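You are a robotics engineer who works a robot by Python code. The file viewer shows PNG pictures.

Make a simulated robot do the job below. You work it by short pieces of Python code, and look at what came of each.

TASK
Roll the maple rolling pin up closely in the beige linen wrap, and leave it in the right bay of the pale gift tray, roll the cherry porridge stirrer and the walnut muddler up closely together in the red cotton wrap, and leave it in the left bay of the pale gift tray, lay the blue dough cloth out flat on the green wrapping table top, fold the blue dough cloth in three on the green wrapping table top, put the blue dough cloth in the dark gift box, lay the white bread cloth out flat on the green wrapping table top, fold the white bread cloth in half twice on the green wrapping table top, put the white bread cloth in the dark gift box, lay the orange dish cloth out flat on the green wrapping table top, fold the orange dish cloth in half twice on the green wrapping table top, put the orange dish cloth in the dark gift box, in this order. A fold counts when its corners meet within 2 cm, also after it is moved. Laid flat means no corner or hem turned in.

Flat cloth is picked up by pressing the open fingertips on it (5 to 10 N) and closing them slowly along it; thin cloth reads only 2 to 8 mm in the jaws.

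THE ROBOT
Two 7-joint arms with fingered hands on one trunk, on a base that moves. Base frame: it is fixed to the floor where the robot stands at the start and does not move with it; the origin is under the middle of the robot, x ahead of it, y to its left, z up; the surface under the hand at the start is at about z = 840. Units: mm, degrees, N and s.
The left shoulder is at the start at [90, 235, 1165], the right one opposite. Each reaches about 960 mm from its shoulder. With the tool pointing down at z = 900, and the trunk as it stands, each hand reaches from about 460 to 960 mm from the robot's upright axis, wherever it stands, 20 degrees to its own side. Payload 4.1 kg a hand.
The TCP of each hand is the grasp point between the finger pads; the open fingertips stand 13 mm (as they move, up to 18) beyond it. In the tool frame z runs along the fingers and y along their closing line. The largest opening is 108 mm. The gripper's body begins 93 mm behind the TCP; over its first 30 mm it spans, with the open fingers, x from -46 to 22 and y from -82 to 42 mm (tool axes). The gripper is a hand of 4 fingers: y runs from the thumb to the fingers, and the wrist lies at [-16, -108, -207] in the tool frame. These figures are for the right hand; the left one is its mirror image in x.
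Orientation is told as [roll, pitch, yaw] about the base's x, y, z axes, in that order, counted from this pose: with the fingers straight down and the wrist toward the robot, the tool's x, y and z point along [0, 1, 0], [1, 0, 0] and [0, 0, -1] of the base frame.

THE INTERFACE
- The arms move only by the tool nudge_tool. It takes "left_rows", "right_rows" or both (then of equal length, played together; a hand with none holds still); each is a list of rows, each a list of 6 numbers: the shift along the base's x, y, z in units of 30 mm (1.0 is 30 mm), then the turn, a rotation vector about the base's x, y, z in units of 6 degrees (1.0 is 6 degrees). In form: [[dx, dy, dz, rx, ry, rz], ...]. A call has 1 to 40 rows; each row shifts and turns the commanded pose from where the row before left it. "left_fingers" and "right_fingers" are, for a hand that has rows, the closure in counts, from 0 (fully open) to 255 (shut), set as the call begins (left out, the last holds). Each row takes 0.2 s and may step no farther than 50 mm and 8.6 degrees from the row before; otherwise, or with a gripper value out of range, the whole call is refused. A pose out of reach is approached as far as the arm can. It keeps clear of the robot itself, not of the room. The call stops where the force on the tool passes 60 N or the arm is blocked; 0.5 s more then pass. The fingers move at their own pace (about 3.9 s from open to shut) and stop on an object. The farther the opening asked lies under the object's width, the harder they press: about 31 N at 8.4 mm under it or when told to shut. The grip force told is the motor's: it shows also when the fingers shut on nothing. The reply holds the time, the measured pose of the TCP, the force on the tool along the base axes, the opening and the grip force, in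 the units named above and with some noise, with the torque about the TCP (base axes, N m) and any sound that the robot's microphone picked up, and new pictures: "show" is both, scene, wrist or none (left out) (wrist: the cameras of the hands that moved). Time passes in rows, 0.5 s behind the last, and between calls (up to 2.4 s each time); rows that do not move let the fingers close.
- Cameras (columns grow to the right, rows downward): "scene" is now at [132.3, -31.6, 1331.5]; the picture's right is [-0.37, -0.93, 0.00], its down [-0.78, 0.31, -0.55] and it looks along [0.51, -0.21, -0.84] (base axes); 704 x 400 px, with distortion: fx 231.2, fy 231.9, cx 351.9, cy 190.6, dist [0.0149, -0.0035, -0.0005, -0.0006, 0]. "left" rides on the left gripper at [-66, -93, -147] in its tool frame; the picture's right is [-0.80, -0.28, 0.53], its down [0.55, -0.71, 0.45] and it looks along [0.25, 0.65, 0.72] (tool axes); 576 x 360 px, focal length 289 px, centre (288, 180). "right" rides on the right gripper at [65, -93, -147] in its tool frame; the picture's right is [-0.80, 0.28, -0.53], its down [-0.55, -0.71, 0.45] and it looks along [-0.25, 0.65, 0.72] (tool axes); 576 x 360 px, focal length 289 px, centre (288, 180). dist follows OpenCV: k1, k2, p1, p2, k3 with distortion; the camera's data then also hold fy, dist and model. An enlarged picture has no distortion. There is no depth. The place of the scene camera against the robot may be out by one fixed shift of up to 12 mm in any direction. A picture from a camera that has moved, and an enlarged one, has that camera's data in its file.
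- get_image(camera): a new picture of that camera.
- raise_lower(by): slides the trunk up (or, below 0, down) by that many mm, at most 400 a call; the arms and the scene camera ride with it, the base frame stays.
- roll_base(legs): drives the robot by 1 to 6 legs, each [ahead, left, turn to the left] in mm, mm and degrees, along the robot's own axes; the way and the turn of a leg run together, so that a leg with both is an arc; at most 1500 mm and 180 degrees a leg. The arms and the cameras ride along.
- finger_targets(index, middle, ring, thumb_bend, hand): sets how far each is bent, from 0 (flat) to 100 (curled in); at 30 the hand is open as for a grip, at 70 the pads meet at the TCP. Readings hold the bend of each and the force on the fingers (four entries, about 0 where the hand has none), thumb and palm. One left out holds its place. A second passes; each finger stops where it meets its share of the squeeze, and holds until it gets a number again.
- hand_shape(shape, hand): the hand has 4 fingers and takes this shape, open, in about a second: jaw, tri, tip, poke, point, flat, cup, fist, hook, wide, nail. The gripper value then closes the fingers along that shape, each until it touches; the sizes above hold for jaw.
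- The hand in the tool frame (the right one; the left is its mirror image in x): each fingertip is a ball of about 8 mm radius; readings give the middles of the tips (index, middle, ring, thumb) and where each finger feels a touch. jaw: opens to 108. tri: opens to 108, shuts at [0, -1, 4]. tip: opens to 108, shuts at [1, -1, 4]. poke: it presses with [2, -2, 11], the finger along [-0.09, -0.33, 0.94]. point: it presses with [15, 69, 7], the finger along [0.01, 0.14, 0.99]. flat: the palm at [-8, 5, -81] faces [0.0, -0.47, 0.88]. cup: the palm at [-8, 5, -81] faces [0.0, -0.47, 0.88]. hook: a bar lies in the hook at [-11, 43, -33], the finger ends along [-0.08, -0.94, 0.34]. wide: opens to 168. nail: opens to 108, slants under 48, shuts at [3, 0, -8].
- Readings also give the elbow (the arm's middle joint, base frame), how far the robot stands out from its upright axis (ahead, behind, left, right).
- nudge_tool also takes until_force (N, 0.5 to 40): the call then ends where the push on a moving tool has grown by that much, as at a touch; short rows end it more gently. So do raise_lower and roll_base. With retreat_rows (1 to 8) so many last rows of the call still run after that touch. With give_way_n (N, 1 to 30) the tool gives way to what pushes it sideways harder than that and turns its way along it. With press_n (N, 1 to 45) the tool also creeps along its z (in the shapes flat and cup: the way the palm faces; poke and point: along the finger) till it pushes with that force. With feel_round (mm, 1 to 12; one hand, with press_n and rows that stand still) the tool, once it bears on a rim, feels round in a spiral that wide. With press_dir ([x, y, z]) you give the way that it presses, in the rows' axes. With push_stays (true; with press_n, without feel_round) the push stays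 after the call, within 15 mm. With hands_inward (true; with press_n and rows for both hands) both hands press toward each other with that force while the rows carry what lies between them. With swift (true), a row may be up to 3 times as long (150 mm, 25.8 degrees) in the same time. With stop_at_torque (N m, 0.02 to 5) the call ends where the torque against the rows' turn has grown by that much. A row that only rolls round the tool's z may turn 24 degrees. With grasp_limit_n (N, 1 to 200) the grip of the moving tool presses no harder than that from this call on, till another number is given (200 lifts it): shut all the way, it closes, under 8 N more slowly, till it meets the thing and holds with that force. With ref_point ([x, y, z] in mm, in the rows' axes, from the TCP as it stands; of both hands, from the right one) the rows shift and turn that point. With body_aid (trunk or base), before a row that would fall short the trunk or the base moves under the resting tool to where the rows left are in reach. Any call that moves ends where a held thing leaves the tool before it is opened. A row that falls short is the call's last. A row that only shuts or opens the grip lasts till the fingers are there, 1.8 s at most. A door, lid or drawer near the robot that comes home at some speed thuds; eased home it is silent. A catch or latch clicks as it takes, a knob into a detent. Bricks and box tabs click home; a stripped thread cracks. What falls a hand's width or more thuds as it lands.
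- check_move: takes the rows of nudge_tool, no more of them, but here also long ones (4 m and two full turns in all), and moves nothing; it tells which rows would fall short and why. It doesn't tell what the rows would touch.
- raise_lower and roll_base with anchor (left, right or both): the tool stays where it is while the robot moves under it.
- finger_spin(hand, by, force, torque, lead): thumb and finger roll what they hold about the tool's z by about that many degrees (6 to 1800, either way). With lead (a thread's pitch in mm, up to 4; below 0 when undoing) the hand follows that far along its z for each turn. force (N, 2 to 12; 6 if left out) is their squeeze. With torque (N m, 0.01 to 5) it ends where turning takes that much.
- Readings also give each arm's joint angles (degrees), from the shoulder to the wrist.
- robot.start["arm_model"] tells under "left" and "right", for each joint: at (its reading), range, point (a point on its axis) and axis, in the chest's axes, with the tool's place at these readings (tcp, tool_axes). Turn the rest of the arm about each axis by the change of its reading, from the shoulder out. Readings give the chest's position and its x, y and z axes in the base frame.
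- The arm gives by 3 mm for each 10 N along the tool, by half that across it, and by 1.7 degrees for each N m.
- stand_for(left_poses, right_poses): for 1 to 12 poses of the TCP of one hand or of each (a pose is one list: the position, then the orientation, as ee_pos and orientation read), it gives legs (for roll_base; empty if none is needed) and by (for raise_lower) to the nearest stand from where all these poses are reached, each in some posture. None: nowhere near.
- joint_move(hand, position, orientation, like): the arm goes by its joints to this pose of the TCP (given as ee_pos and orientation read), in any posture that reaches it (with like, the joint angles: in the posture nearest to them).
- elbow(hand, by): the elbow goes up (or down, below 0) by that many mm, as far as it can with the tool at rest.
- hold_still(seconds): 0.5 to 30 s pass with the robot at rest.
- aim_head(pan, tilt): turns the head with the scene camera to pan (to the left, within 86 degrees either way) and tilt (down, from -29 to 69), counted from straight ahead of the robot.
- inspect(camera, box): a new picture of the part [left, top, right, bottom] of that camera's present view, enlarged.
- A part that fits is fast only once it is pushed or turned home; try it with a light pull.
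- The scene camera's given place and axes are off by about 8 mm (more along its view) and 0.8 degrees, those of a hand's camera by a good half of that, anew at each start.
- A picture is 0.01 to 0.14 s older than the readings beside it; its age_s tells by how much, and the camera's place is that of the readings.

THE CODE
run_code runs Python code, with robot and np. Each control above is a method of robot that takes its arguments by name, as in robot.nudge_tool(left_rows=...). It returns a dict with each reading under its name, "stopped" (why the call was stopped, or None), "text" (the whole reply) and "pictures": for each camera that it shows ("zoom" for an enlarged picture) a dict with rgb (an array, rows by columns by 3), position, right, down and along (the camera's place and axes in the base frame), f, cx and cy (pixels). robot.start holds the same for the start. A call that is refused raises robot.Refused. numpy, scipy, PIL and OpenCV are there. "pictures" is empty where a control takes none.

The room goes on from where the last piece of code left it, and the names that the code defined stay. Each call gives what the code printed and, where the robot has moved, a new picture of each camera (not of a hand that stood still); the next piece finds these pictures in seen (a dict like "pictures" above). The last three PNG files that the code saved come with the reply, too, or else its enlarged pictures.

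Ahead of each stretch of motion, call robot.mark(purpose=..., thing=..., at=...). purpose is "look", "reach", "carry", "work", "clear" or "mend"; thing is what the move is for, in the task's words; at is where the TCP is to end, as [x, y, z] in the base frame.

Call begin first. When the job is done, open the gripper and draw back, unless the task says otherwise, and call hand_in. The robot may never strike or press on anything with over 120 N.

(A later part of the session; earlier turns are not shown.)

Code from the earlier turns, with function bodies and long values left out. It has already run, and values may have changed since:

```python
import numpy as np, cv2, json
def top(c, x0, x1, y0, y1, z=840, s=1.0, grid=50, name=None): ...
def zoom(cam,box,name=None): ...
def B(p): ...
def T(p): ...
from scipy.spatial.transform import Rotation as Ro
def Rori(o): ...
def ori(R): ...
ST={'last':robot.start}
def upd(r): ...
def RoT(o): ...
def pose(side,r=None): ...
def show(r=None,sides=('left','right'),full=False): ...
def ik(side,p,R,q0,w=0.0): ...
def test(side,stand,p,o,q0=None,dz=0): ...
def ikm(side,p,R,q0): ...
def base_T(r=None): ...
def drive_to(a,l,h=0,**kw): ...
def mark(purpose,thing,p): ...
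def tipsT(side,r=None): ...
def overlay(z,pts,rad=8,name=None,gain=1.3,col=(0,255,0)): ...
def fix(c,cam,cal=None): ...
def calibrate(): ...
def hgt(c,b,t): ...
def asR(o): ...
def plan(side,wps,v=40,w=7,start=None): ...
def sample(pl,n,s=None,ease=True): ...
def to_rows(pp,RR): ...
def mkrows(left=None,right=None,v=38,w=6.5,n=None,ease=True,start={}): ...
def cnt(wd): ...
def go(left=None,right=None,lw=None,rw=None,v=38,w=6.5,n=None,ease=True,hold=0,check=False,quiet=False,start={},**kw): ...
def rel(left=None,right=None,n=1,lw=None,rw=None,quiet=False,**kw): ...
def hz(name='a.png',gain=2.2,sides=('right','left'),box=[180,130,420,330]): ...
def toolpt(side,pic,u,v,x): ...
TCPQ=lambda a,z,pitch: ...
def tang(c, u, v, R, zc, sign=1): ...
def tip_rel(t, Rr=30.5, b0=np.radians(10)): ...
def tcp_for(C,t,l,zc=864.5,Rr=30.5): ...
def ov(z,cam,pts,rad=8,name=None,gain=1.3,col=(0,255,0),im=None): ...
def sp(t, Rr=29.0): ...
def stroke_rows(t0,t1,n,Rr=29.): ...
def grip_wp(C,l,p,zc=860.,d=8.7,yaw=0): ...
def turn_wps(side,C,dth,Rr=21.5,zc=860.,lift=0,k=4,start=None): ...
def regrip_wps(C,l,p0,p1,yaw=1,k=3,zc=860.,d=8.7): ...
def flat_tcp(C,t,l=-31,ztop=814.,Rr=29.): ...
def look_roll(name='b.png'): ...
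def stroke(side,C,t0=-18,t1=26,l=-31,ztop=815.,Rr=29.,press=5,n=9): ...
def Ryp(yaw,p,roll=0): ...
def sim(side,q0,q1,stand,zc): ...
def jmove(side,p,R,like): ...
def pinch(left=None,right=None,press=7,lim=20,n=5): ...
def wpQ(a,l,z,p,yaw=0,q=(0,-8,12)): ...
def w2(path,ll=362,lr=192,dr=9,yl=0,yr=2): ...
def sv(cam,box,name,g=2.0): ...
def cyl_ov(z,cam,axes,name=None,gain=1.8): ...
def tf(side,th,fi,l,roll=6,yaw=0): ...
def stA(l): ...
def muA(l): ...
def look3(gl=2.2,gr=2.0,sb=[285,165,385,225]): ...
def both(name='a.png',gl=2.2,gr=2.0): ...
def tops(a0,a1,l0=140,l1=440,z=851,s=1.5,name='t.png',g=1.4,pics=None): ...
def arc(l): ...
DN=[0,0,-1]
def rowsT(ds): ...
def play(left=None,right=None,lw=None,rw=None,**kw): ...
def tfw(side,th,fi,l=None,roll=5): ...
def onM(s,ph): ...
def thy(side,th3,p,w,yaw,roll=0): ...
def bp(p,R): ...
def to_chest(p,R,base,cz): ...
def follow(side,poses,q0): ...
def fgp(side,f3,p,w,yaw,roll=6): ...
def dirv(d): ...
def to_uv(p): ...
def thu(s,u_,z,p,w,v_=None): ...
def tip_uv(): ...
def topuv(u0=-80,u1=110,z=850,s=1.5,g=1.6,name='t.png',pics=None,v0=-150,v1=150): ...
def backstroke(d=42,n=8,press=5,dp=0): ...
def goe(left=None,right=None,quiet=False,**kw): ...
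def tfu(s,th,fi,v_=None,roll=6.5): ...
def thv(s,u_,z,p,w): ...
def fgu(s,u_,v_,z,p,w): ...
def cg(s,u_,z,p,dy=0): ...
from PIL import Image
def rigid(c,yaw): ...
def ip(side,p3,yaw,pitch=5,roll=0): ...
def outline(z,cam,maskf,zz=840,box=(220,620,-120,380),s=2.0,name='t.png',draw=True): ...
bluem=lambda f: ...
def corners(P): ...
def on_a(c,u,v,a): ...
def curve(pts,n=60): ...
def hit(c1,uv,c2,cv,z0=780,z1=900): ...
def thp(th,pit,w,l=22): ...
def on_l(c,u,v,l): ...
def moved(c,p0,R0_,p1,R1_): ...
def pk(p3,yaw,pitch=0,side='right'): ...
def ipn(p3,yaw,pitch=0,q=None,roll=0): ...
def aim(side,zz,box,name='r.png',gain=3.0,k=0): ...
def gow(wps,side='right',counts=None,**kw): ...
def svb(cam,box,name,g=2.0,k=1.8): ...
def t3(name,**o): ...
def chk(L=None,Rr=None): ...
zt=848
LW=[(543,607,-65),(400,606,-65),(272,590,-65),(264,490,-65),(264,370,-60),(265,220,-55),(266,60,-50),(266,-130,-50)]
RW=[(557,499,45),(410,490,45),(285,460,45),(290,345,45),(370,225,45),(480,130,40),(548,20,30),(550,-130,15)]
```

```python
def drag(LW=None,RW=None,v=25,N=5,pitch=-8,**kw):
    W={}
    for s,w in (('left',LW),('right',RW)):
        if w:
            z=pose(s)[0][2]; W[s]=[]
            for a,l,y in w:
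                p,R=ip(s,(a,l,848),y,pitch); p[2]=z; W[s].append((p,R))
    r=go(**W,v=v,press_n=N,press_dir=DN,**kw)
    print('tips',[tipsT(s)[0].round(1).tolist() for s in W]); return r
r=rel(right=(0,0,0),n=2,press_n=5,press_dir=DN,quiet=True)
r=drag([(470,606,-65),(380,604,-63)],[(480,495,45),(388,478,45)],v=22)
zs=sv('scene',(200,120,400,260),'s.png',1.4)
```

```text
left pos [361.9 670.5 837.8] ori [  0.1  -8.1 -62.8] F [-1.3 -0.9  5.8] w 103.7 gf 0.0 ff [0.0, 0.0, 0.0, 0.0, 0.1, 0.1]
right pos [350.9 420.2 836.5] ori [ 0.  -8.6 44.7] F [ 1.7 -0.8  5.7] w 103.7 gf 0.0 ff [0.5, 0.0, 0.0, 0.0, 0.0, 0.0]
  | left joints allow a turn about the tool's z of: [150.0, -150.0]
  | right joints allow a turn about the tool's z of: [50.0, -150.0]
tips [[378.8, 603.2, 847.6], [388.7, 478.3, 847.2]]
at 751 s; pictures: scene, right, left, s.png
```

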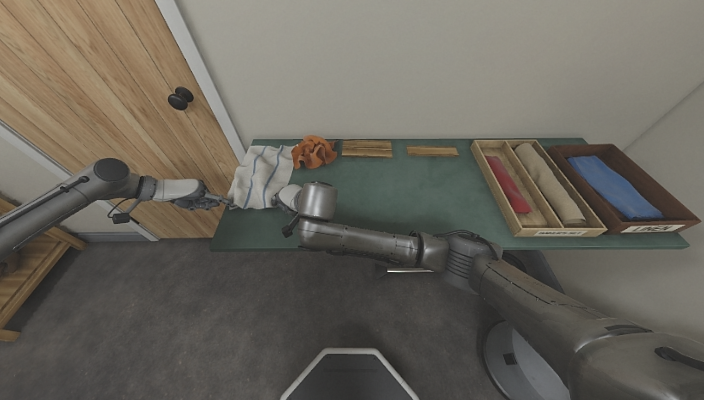

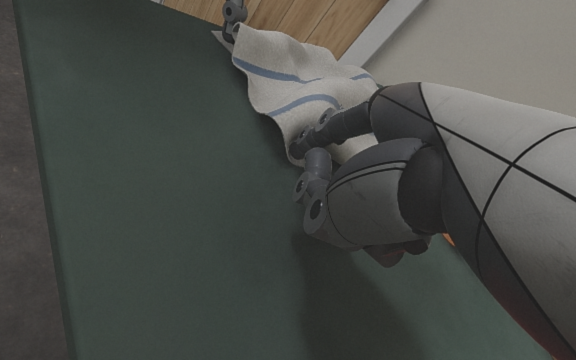

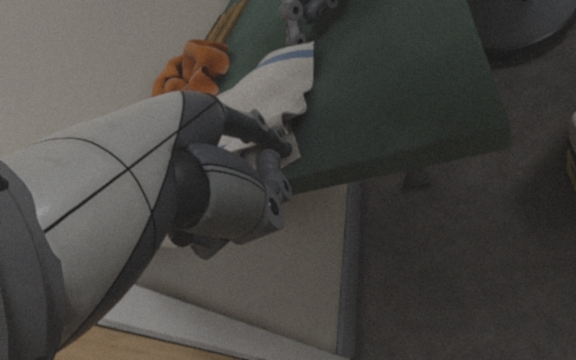

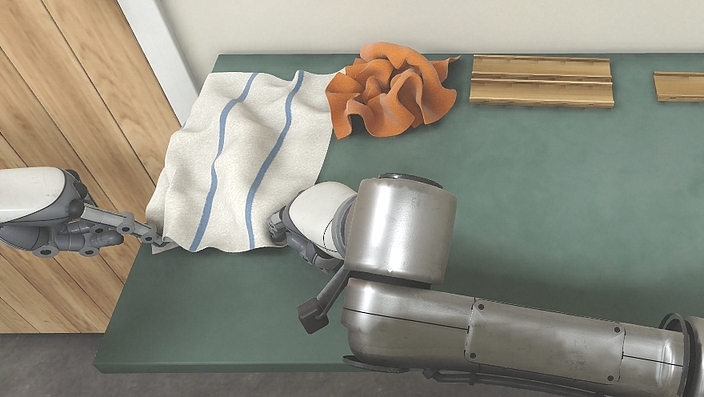

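```python
im=top(fix(zs,'scene'),230,720,260,700,z=846,s=2,grid=20); Image.fromarray(im).save('t.png')
zr=svb('right',(195,10,390,180),'r.png',1.7,1.5)
```

```text
at 751 s; pictures: t.png, r.png
```

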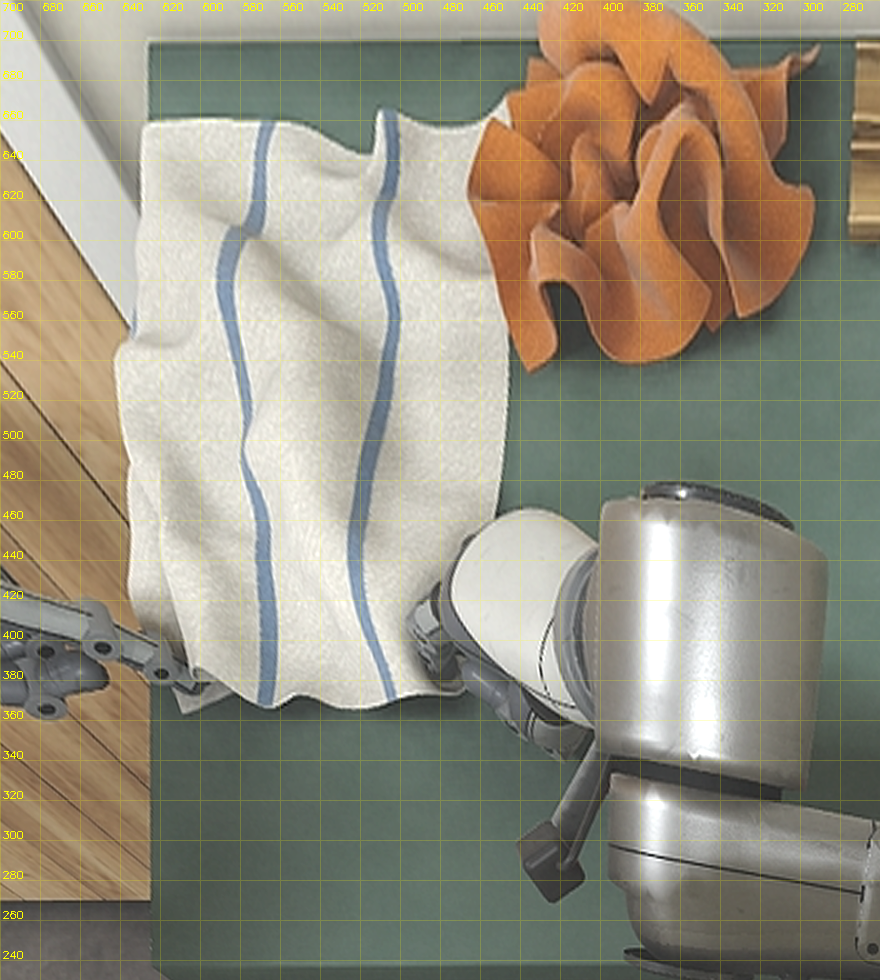

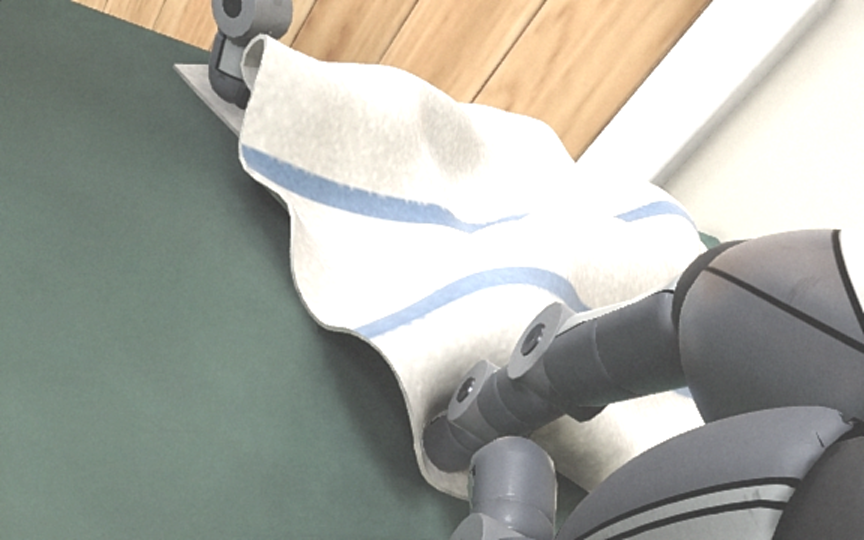

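```python
r=drag([(310,585,-63),(272,520,-62),(266,440,-60),(266,350,-58),(267,250,-55)],[(315,430,45),(290,345,45),(315,255,45),(380,180,42),(450,120,38)],v=24)
zs=sv('scene',(200,120,440,270),'s.png',1.4)
```

```text
left pos [240.1 313.4 838.7] ori [  0.   -8.1 -55.4] F [-0.2  1.3  6. ] w 103.7 gf 0.1 ff [0.0, 0.0, 0.0, 0.0, 0.0, 0.0]
right pos [404.1  65.1 837.9] ori [ 0.2 -7.5 38.4] F [-1.7  1.3  4.7] w 103.7 gf 0.0 ff [0.4, 0.1, 0.0, 0.0, 0.0, 0.0]
  | left joints allow a turn about the tool's z of: [280.0, -90.0]
  | right joints allow a turn about the tool's z of: [120.0, -220.0]
tips [[265.4, 248.8, 848.5], [446.5, 118.5, 847.0]]
at 756 s; pictures: scene, right, left, s.png
```

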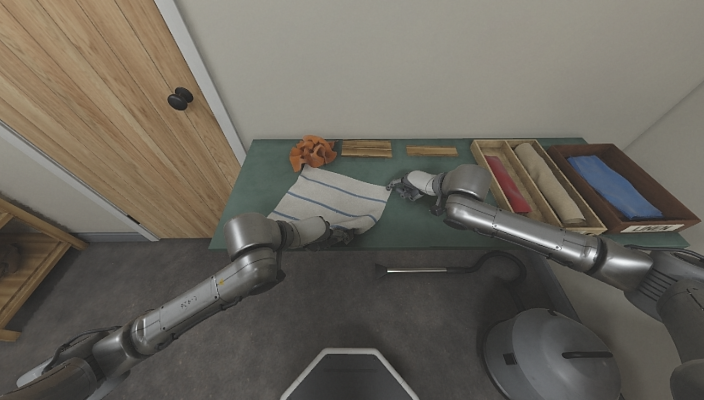

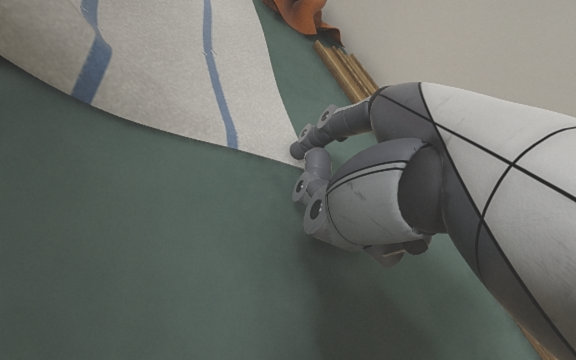

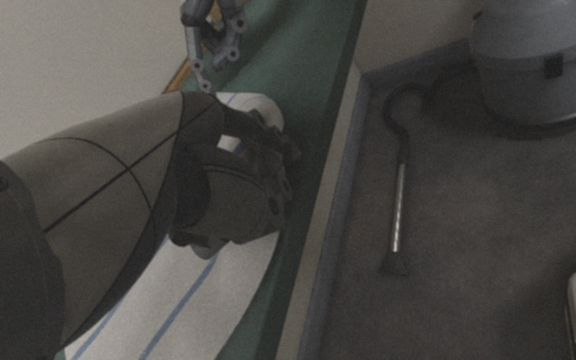

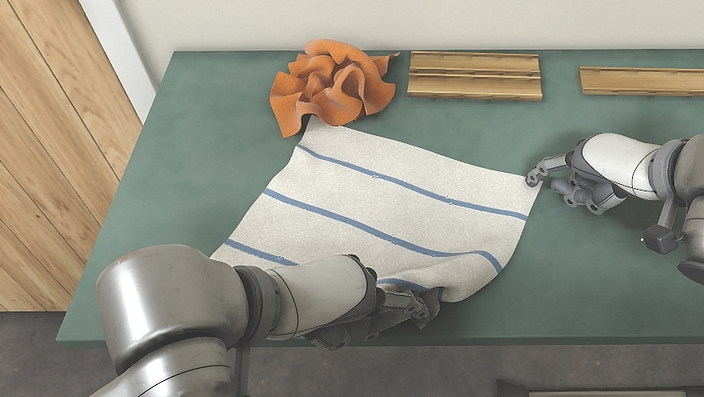

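```python
im=top(fix(zs,'scene'),220,640,60,600,z=841,s=1.8,grid=20); Image.fromarray(im).save('t.png')
z2=sv('scene',(315,200,395,250),'s.png',1.6)
zl=sv('left',(190,70,350,230),'l.png',2.6)
```

```text
at 756 s; pictures: t.png, s.png, l.png
```

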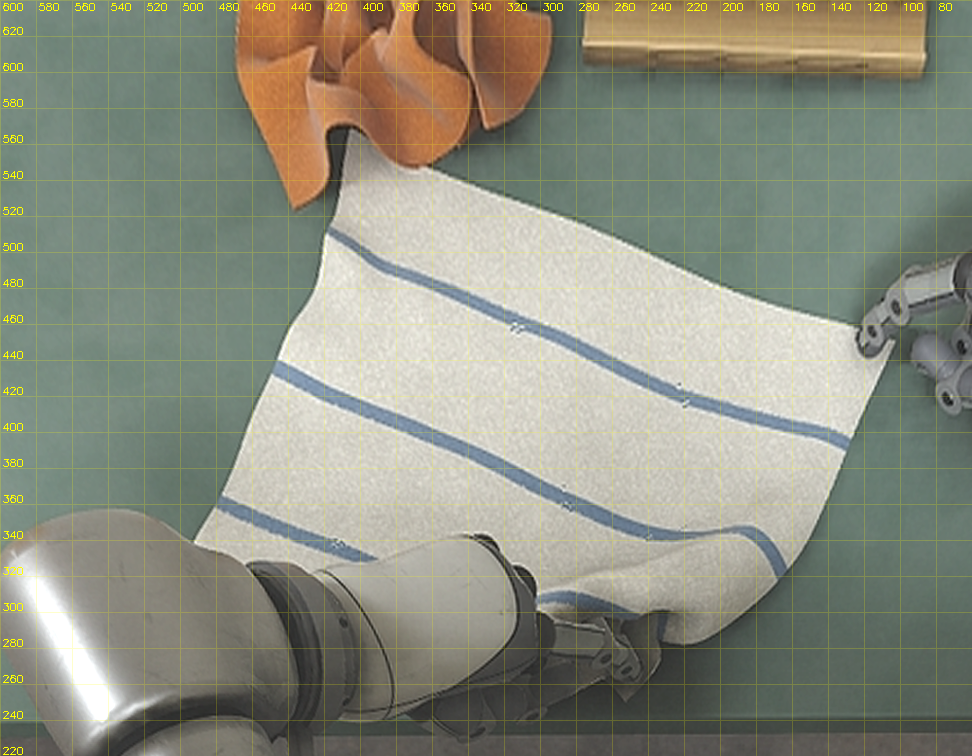

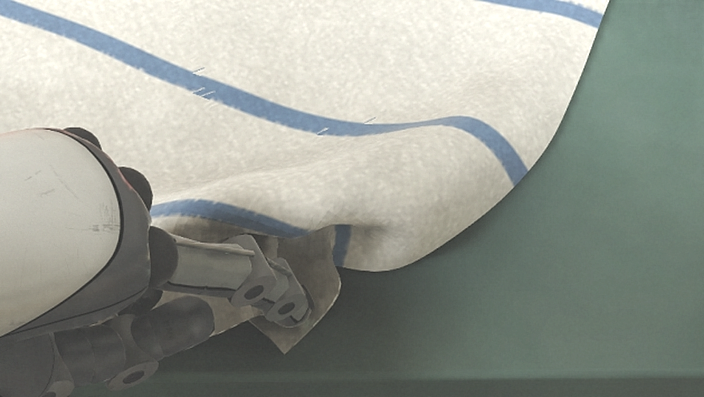

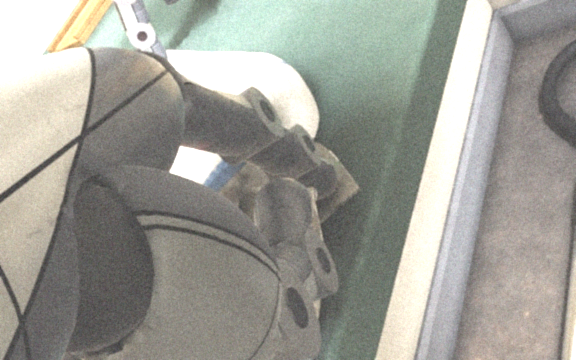

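```python
r=drag([(267,130,-50),(270,20,-45),(274,-60,-42)],[(502,40,34),(528,-25,28),(536,-65,24)],v=24)
zs=sv('scene',(280,130,500,260),'s.png',1.4)
zr=sv('right',(0,0,576,360),'r.png',1.7)
```

```text
STOPPED: stopped in row 15 (right hand): the arm was blocked (hand on something outside); the commanded pose is now the measured one
left pos [233.7  21.9 839.2] ori [  0.3  -8.  -42.5] F [-1.2 -0.3  4.5] w 0.0 gf 0.1 ff [0.0, 0.0, 0.1, 0.0, 0.0, 0.1]
right pos [480.9 -94.5 838.7] ori [ 0.  -9.  25.5] F [-1.3 -1.6  2.7] w 103.7 gf 0.0 ff [0.0, 0.0, 0.1, 0.0, 0.0, 0.0]
  | left joints allow a turn about the tool's z of: [180.0, 0.0]
  | right joints allow a turn about the tool's z of: [120.0, -20.0]
  | the left upper arm leant on something, up to 35 N
  | stops so far: 1
  | stopped in row 15 (right hand): the arm was blocked (hand on something outside); the commanded pose is now the measured one
tips [[272.9, -35.4, 848.8], [533.0, -53.8, 847.0]]
at 760 s; pictures: scene, right, left, s.png, r.png
```

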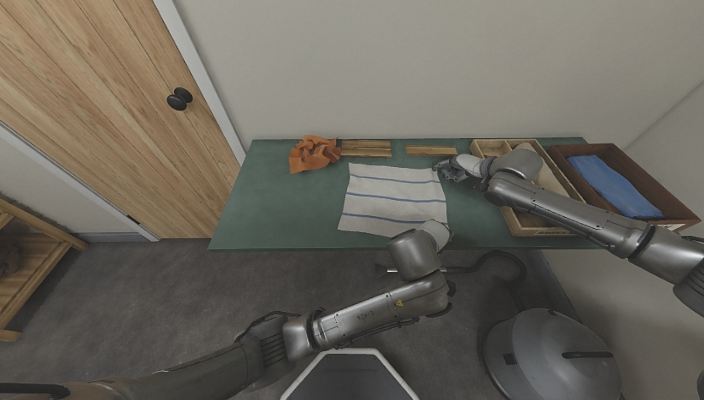

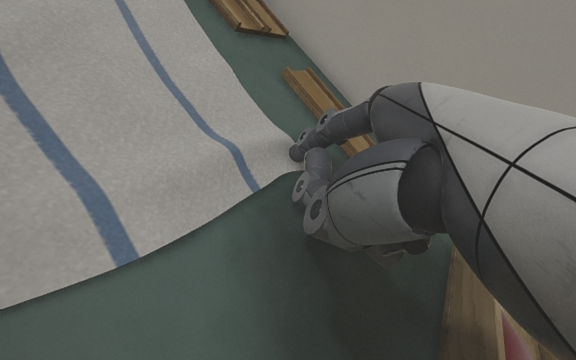

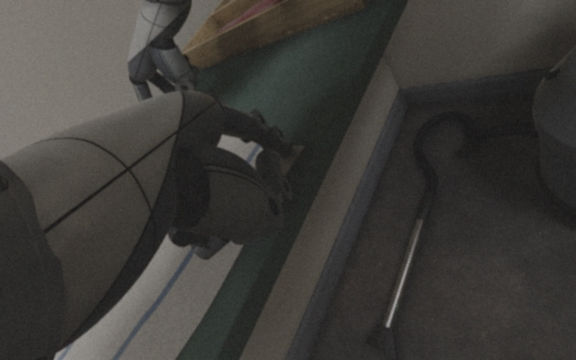

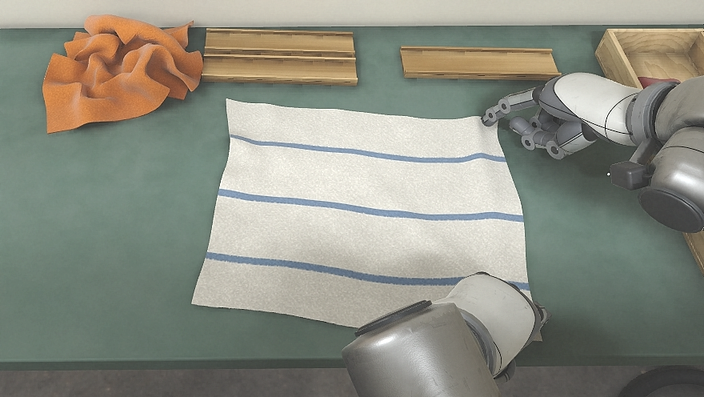

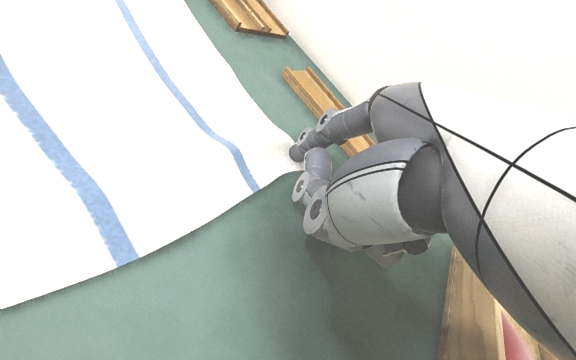

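```python
show(full=True)
print(ST['last']['text'])
im=top(fix(zs,'scene'),220,720,-140,480,z=841,s=1.6,grid=20); Image.fromarray(im).save('t.png')
```

```text
STOPPED: stopped in row 15 (right hand): the arm was blocked (hand on something outside); the commanded pose is now the measured one
left pos [233.7  21.9 839.2] ori [  0.3  -8.  -42.5] F [-1.2 -0.3  4.5] w 0.0 gf 0.1 ff [0.0, 0.0, 0.1, 0.0, 0.0, 0.1]
   q [18.8, -6.6, -64.3, 103.9, -9.0, -77.5, 30.9] elbow [  6. 402. 889.] tips [[272.9, -35.4, 848.8], [229.1, 41.5, 898.9], [237.0, 55.0, 905.3], [248.5, -5.8, 873.2]]
right pos [480.9 -94.5 838.7] ori [ 0.  -9.  25.5] F [-1.3 -1.6  2.7] w 103.7 gf 0.0 ff [0.0, 0.0, 0.1, 0.0, 0.0, 0.0]
   q [32.2, 61.7, -51.7, 99.9, 45.2, -33.3, 26.7] elbow [  54. -306. 1096.] tips [[533.0, -53.8, 847.0], [470.4, -112.0, 897.3], [473.1, -127.8, 904.0], [503.5, -71.3, 873.6]]
  | left joints allow a turn about the tool's z of: [180.0, 0.0]
  | right joints allow a turn about the tool's z of: [120.0, -20.0]
  | the left upper arm leant on something, up to 35 N
  | stops so far: 1
  | stopped in row 15 (right hand): the arm was blocked (hand on something outside); the commanded pose is now the measured one
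clock: 759.8
left_ee_pos: [226.9, -60.1, 839.2]
left_orientation: [0.3, -8.0, -62.7]
left_ft_force: [-1.2, 0.1, 4.5]
left_torque: [-0.02, -0.23, 0.1]
left_grip_width: 0.0
left_grip_force: 0.1
left_shape: point
left_bend: [28.0, 99.0, 100.0, 99.0]
left_finger forces: [0.0, 0.0, 0.1, 0.0, 0.0, 0.1]
left_fingertips: [[-15.8, 68.3, -0.2], [11.6, -8.1, -61.4], [27.0, -10.5, -68.1], [-10.3, 34.1, -29.6]]
left_joint angles: [18.8, -6.6, -64.3, 103.9, -9.0, -77.5, 30.9]
left_elbow: [144.0, 375.0, 889.0]
right_ee_pos: [418.7, -254.7, 838.7]
right_orientation: [0.0, -9.0, 5.3]
right_ft_force: [-1.8, -1.0, 2.7]
right_torque: [0.18, 0.01, 0.28]
right_grip_width: 103.7
right_grip_force: 0.0
right_shape: point
right_bend: [29.0, 99.0, 100.0, 99.0]
right_finger forces: [0.0, 0.0, 0.1, 0.0, 0.0, 0.0]
right_fingertips: [[14.3, 65.0, 1.9], [-11.3, -7.7, -60.5], [-26.8, -10.9, -67.8], [11.2, 35.5, -29.7]]
right_joint angles: [32.2, 61.7, -51.7, 99.9, 45.2, -33.3, 26.7]
right_elbow: [-55.0, -306.0, 1096.0]
left joints allow a turn about the tool's z of: [180.0, 0.0]
right joints allow a turn about the tool's z of: [120.0, -20.0]
the left upper arm leant on something, up to 35 N
trunk travel left (down, up): [-750.0, 190.0]
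robot x, y, heading: [-96.1, 296.1, -20.7]
stands out: [740.0, 290.0, 310.0, 630.0]
chest position: [-96.2, 291.4, 1243.0]
chest axes: [[0.9359, -0.3522, -0.0027], [0.3522, 0.9359, 0.002], [0.0018, -0.0029, 1.0]]
head pan, tilt: [0.0, 50.1]
stops so far: 1
stopped in row 15 (right hand): the arm was blocked (hand on something outside); the commanded pose is now the measured one
at 760 s; pictures: t.png
```

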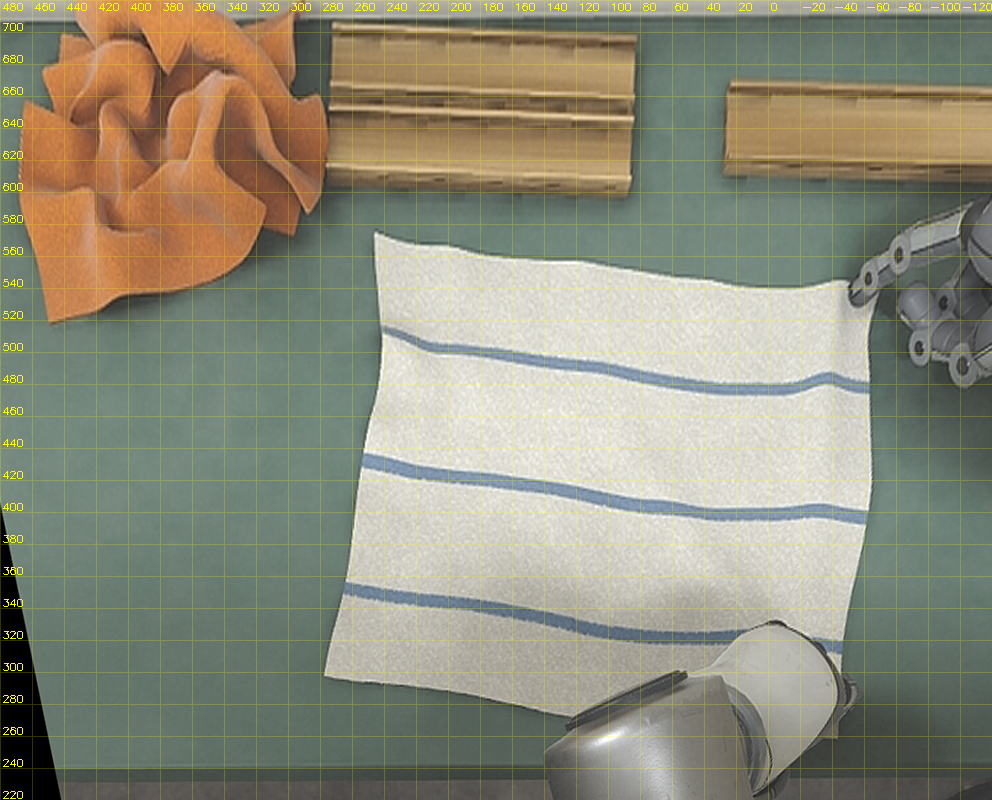

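```python
pl,Rl=pose('left'); pr,Rr=pose('right')
mark('mend','white bread cloth',(330,200,950))
r=go(left=[(pl+[0,2,14],Rl),(pl+[25,45,60],Ryp(-38,-5))],right=[(pr+[2,-6,-0.5],Rr),(pr+[5,-13,-0.5],Rr)],v=[8,22],ease=False)
show(full=True)
```

```text
left pos [259.   68.9 897.7] ori [ -0.2  -4.5 -38.1] F [-2.6 -0.3  2. ] w 0.0 gf 0.1 ff [0.1, 0.0, 0.0, 0.0, 0.0, 0.0]
right pos [ 486.1 -104.7  837.8] ori [-0.1 -8.7 25.4] F [-0.2 -1.7  0.7] w 103.7 gf 0.0 ff [0.0, 0.0, 0.0, 0.1, 0.1, 0.0]
  | left joints allow a turn about the tool's z of: [250.0, -30.0]
  | right joints allow a turn about the tool's z of: [120.0, -10.0]
  | the left upper arm leant on something, up to 27 N
  | stops so far: 1
left pos [259.   68.9 897.7] ori [ -0.2  -4.5 -38.1] F [-2.6 -0.3  2. ] w 0.0 gf 0.1 ff [0.1, 0.0, 0.0, 0.0, 0.0, 0.0]
   q [33.0, 2.0, -64.4, 114.4, 3.5, -90.9, 43.8] elbow [ 98. 444. 926.] tips [[302.9, 14.5, 903.3], [256.2, 86.1, 958.2], [263.4, 100.1, 964.7], [277.7, 41.3, 929.9]]
right pos [ 486.1 -104.7  837.8] ori [-0.1 -8.7 25.4] F [-0.2 -1.7  0.7] w 103.7 gf 0.0 ff [0.0, 0.0, 0.0, 0.1, 0.1, 0.0]
   q [33.0, 62.3, -52.3, 98.5, 47.4, -32.4, 25.0] elbow [  57. -307. 1101.] tips [[539.8, -63.2, 847.9], [475.7, -122.0, 896.5], [478.5, -137.8, 903.2], [508.9, -81.4, 872.5]]
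  | left joints allow a turn about the tool's z of: [250.0, -30.0]
  | right joints allow a turn about the tool's z of: [120.0, -10.0]
  | the left upper arm leant on something, up to 27 N
  | stops so far: 1
at 762 s; pictures: scene, right, left
```

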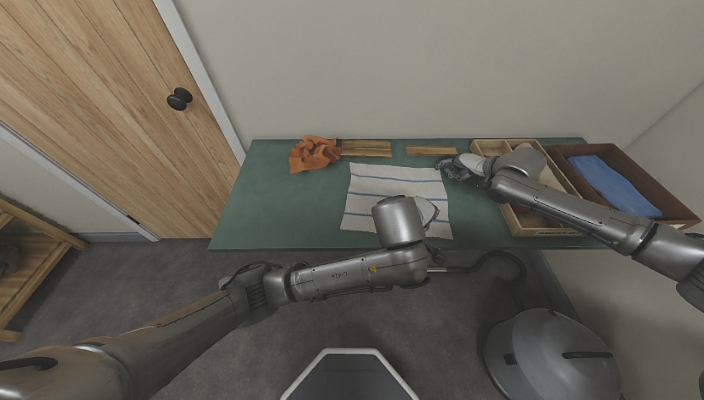

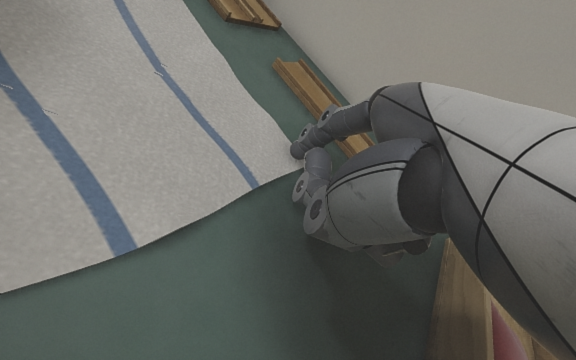

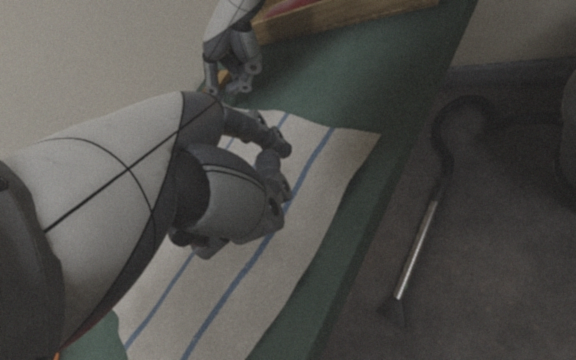

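```python
r=upd(robot.elbow(hand='left',by=190)); show(r,['left'],full=True)
```

```text
left pos [258.3  68.4 897.5] ori [ -0.2  -4.6 -38.1] F [-1.2 -1.   1.2] w 0.0 gf 0.1 ff [0.0, 0.0, 0.0, 0.0, 0.0, 0.1]
   q [67.3, 17.4, -91.9, 118.4, 19.3, -77.8, 86.2] elbow [ 250.  490. 1106.] tips [[302.1, 14.0, 903.2], [255.3, 85.7, 958.0], [262.6, 99.6, 964.4], [276.9, 40.9, 929.8]]
  | stops so far: 1
at 764 s; pictures: scene, right
```

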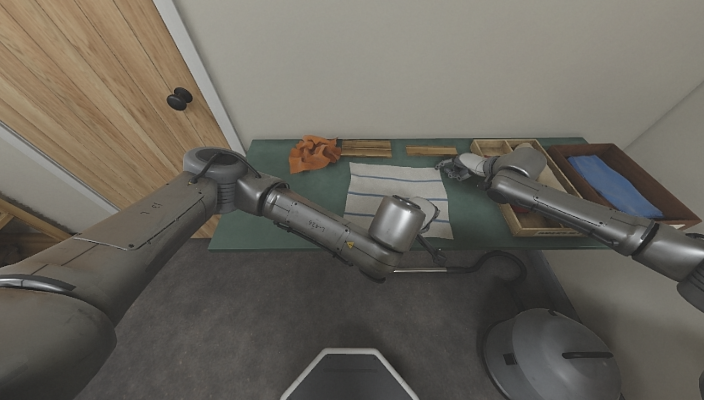

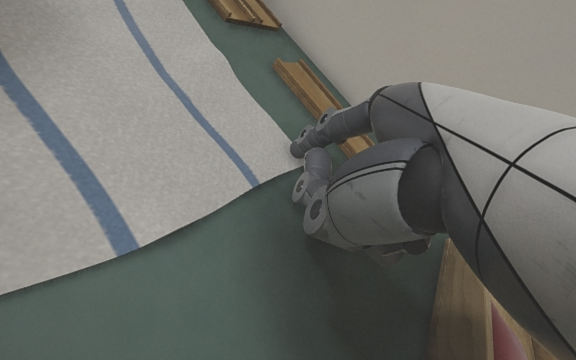

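```python
pr,Rr=pose('right')
mark('reach','white bread cloth',(425,270,950))
r=goe(left=[((290,110,925),Ryp(-32,-3)),((420,275,945),Ryp(-6,0))],right=[(pr+[-3,0,35],Rr),((385,-75,945),Ryp(-6,0))],v=[18,35])
upd(robot.hand_shape(shape='jaw',hand='left')); r=upd(robot.hand_shape(shape='jaw',hand='right')); show(r,full=True)
zs=sv('scene',(320,145,480,250),'s.png',1.3)
im=top(fix(zs,'scene'),230,610,-100,320,z=840,s=2,grid=20); Image.fromarray(im).save('t.png')
```

```text
left pos [421.5 275.  944.8] ori [-0.1 -0.3 -6.2] F [-0.3  0.1  0.8] w 0.0 gf 0.0 ff [0.1, 0.0, 0.1, 0.0, 0.0, 0.0]
right pos [384.3 -75.4 944.6] ori [ 0.1  0.3 -6.1] F [-0.2 -1.2  0.8] w 0.0 gf 0.1 ff [0.0, 0.0, 0.0, 0.0, 0.0, 0.0]
  | left joints allow a turn about the tool's z of: [240.0, -90.0]
  | right joints allow a turn about the tool's z of: [90.0, -240.0]
  | stops so far: 1
left pos [420.9 275.5 944.8] ori [-0.  -0.3 -6.3] F [-0.1 -0.4  1.2] w 105.8 gf 0.0 ff [0.1, 0.1, 0.0, 0.0, 0.0, 0.0]
   q [66.9, 41.2, -79.6, 118.3, 33.5, -81.3, 90.2] elbow [ 234.  637. 1164.] tips [[480.4, 260.0, 941.0], [483.0, 278.3, 940.9], [485.3, 294.9, 945.1], [360.5, 288.9, 943.1]]
right pos [384.5 -75.5 944.3] ori [ 0.1  0.4 -6.1] F [ 0.  -1.3  0.8] w 100.6 gf 0.1 ff [0.0, 0.1, 0.1, 0.1, 0.1, 0.1]
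   q [30.4, 66.3, -43.6, 128.7, 33.5, -77.6, 69.8] elbow [  38. -325. 1119.] tips [[445.4, -74.1, 940.0], [433.8, -91.5, 938.9], [432.1, -108.8, 941.8], [329.7, -76.9, 939.5]]
  | stops so far: 1
at 769 s; pictures: scene, right, left, s.png, t.png
```

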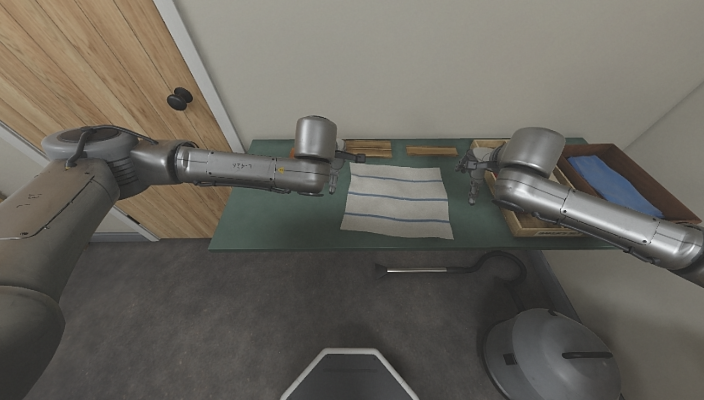

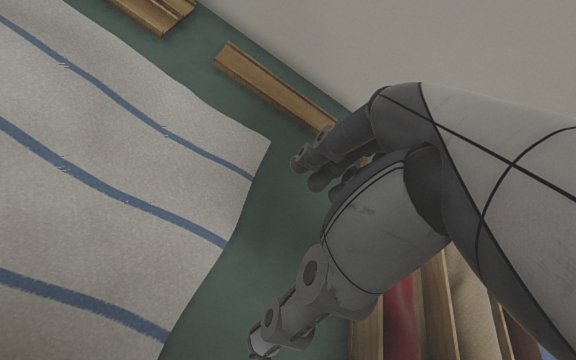

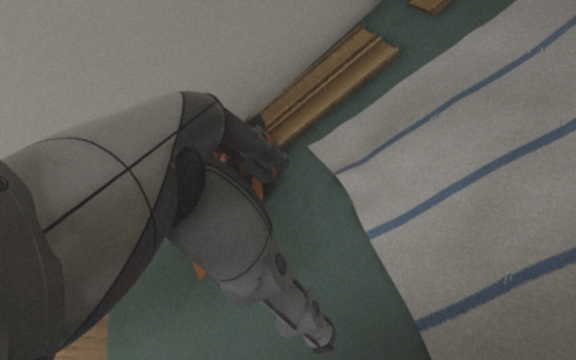

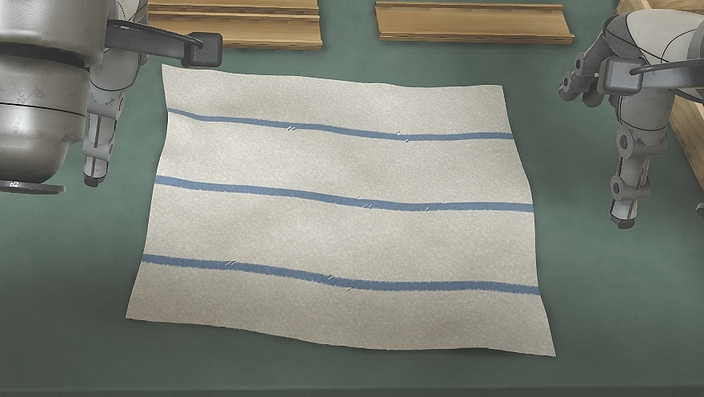

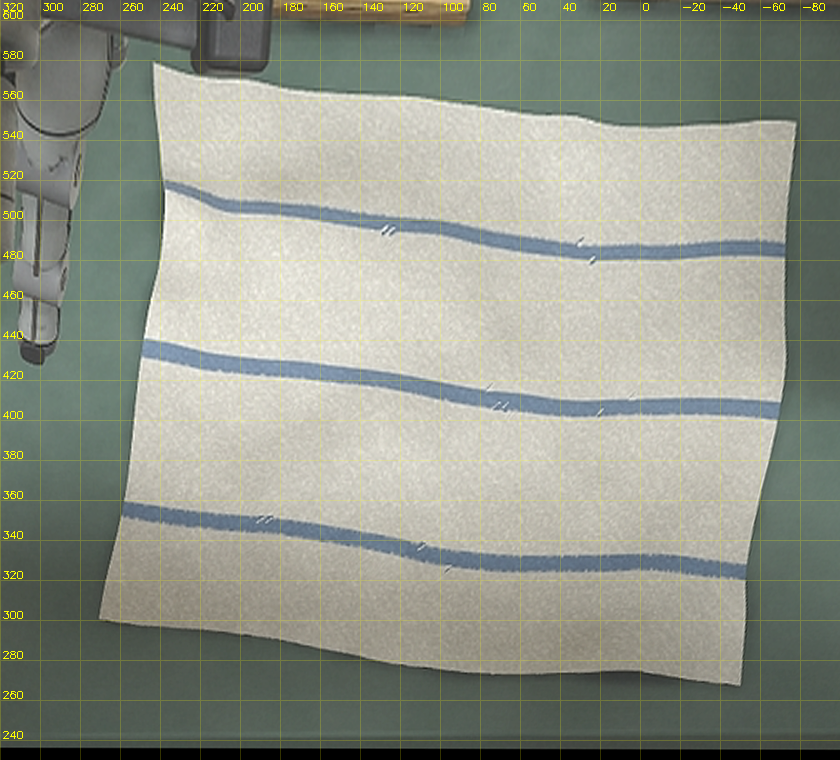

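```python
zl=zoom('left',(200,60,576,360)); zr=zoom('right',(0,60,376,360))
ims=[top(fix(zl,'left'),330,600,170,290,z=840,s=3,grid=10),top(fix(zr,'right'),300,570,-110,10,z=840,s=3,grid=10)]
Image.fromarray(np.clip(np.hstack(ims)*1.4,0,255).astype(np.uint8)).save('t.png')
```

```text
at 769 s; pictures: t.png
```

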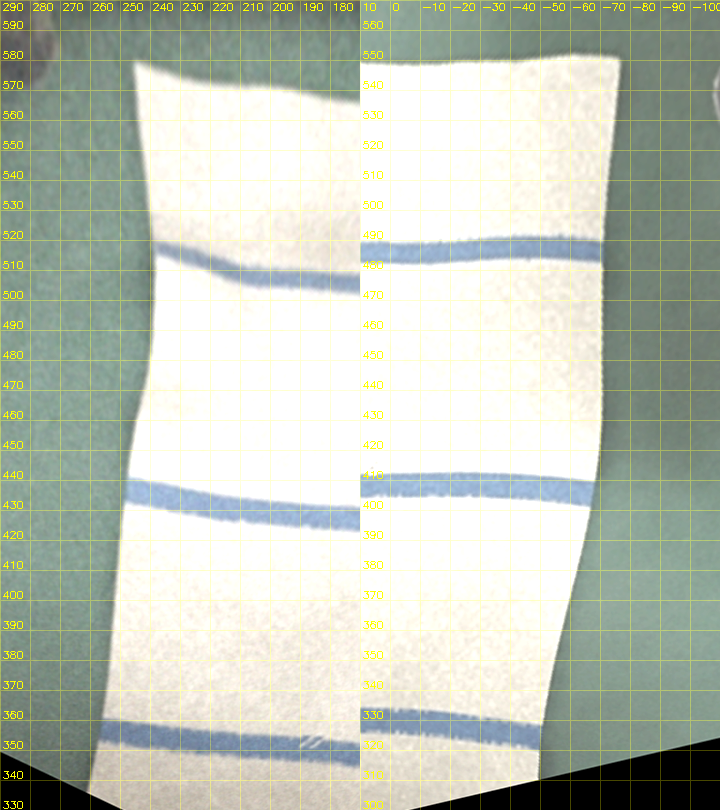

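```python
mark('work','white bread cloth',(436,226,852))
r=go(left=[((434,232,885),Ryp(-6,-1)),((436,226,855),Ryp(-6,-1))],right=[((407,-50,885),Ryp(-6,-1)),((410,-46,855),Ryp(-6,-1))],lw=54,rw=54,v=[14,9],n=11,quiet=True)
r=rel(left=(0,0,0),right=(0,0,0),n=5,press_n=7,press_dir=DN,quiet=True); show(r,full=True)
zl=sv('left',(200,130,420,300),'l.png',2.2); zr=sv('right',(160,130,380,300),'r.png',1.8)
```

```text
left pos [435.8 226.  853.4] ori [ 0.1 -0.6 -5.8] F [-2.8  0.5  6.5] w 54.1 gf 0.0 ff [0.0, 0.1, 0.0, 0.0, 0.1, 0.0]
   q [62.3, 30.1, -84.5, 103.2, 25.3, -75.8, 91.7] elbow [ 236.  579. 1105.] tips [[470.5, 215.2, 850.0], [471.1, 232.0, 849.8], [473.5, 248.7, 854.3], [401.7, 232.7, 850.2]]
right pos [410.3 -45.7 854. ] ori [-0.1 -0.8 -5.9] F [-0.9 -1.2 10. ] w 54.1 gf 0.1 ff [0.0, 0.0, 0.0, 0.0, 0.0, 0.0]
   q [28.7, 55.7, -50.8, 117.0, 20.9, -72.0, 70.1] elbow [  51. -286. 1056.] tips [[444.9, -40.0, 850.6], [444.5, -59.0, 850.3], [442.9, -76.2, 854.5], [375.7, -45.6, 850.9]]
  | left joints allow a turn about the tool's z of: [60.0, -100.0]
  | right joints allow a turn about the tool's z of: [60.0, -240.0]
  | stops so far: 1
at 773 s; pictures: scene, right, left, l.png, r.png
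```

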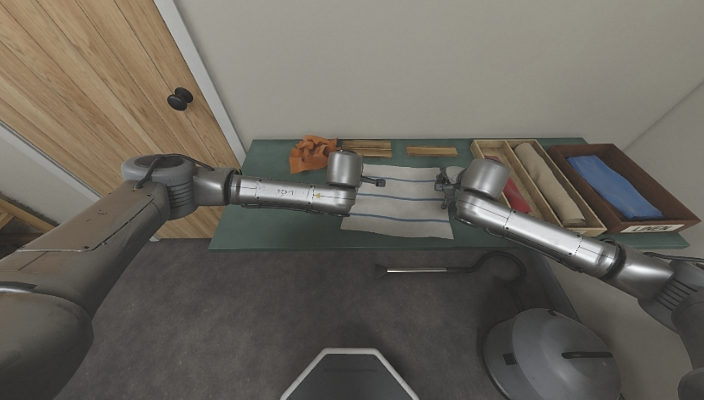

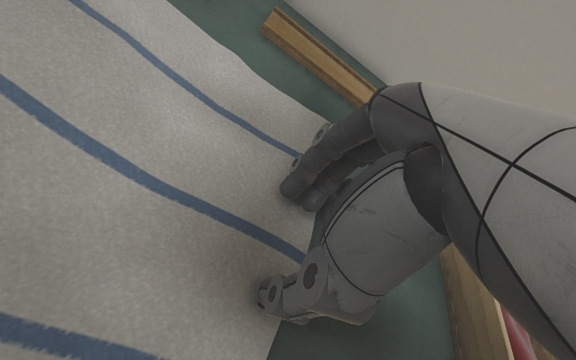

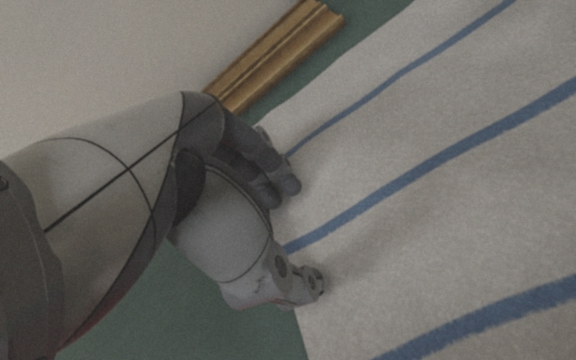

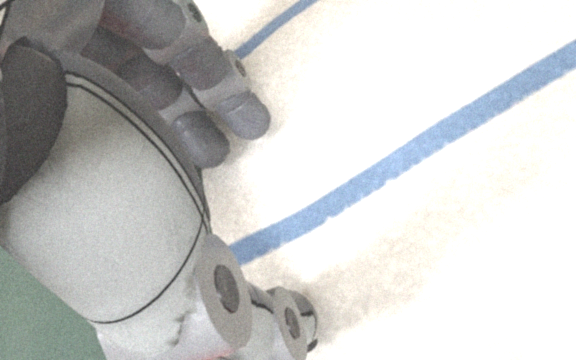

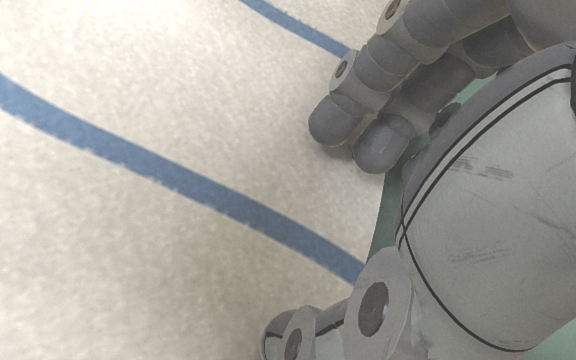

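```python
r=rel(left=(0,0,0),right=(0,0,0),n=6,lw=26,rw=26,press_n=7,press_dir=DN,grasp_limit_n=25,quiet=True); show(r,full=True)
zl=sv('left',(200,130,420,300),'l.png',1.7); zr=sv('right',(160,130,380,300),'r.png',1.6)
zs=sv('scene',(320,145,480,250),'s.png',1.3)
```

```text
left pos [435.9 226.  852.5] ori [ 0.  -0.8 -5.8] F [-0.5  0.4  9.4] w 15.9 gf 0.7 ff [0.0, 0.0, 0.0, 0.0, 0.1, 0.0]
   q [62.1, 30.0, -84.6, 103.1, 24.8, -75.7, 91.7] elbow [ 234.  580. 1103.] tips [[446.3, 217.1, 849.9], [451.4, 235.3, 850.5], [447.2, 252.2, 852.9], [423.0, 227.3, 850.3]]
right pos [411.5 -44.6 852.3] ori [ 0.  -1.5 -6. ] F [ 1.8 -1.1  9.2] w 15.1 gf 1.0 ff [0.1, 0.1, 0.1, 0.1, 0.0, 0.0]
   q [28.3, 55.3, -50.8, 116.8, 19.7, -71.6, 70.4] elbow [  49. -284. 1053.] tips [[422.8, -38.2, 849.8], [424.4, -55.8, 849.5], [417.9, -72.6, 852.7], [402.0, -42.1, 851.1]]
  | left joints allow a turn about the tool's z of: [60.0, -100.0]
  | right joints allow a turn about the tool's z of: [60.0, -240.0]
  | stops so far: 1
at 775 s; pictures: scene, right, left, l.png, r.png, s.png
```

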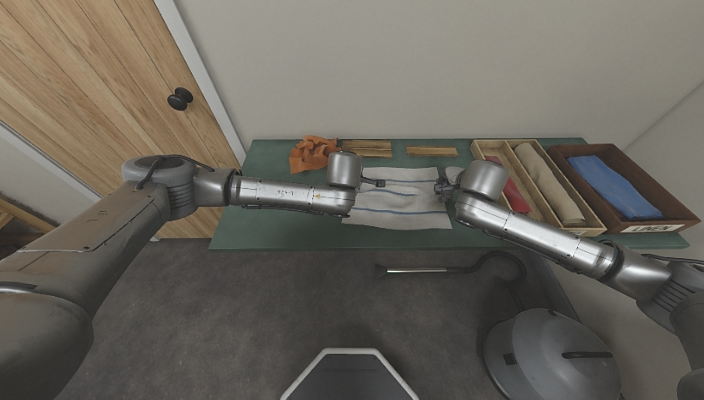

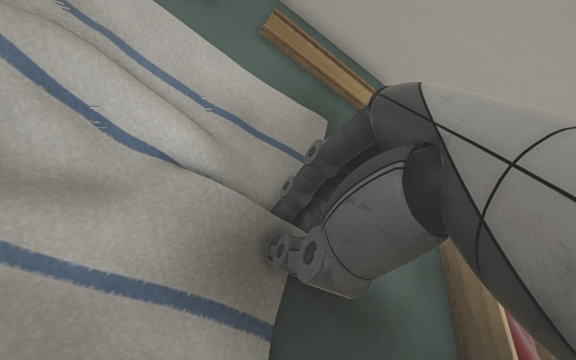

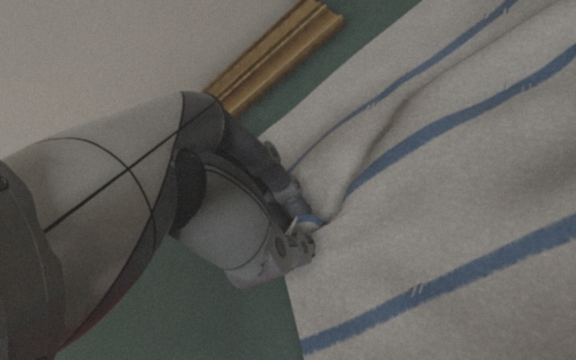

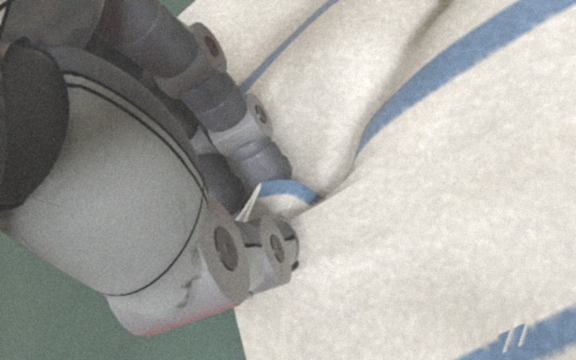

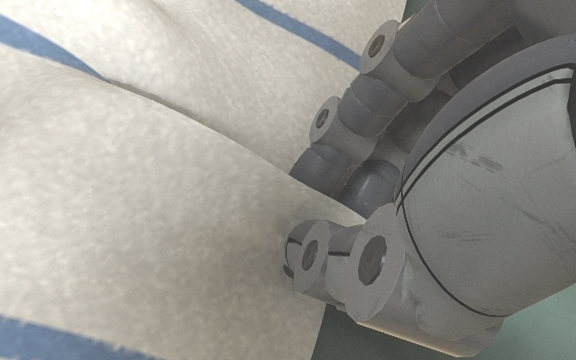

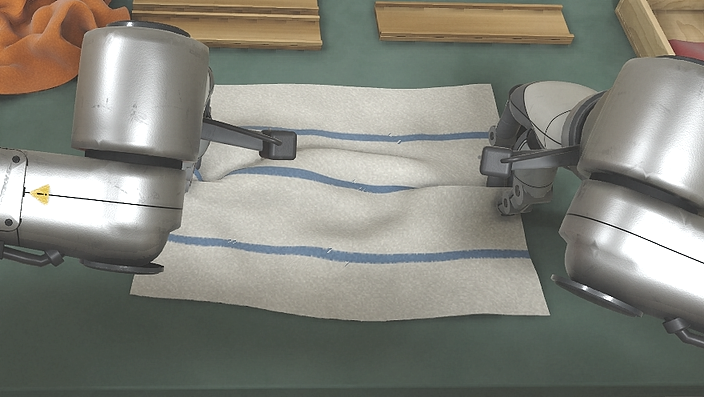

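```python
zl=zoom('left',(200,60,576,360)); zr=zoom('right',(0,60,376,360))
ims=[top(fix(zl,'left'),250,600,150,290,z=840,s=2.2,grid=10),top(fix(zs,'scene'),250,600,-100,290,z=840,s=2.2,grid=10),top(fix(zr,'right'),250,600,-100,40,z=840,s=2.2,grid=10)]
Image.fromarray(np.clip(np.hstack(ims)*1.0,0,255).astype(np.uint8)).save('t.png')
```

```text
at 775 s; pictures: t.png
```

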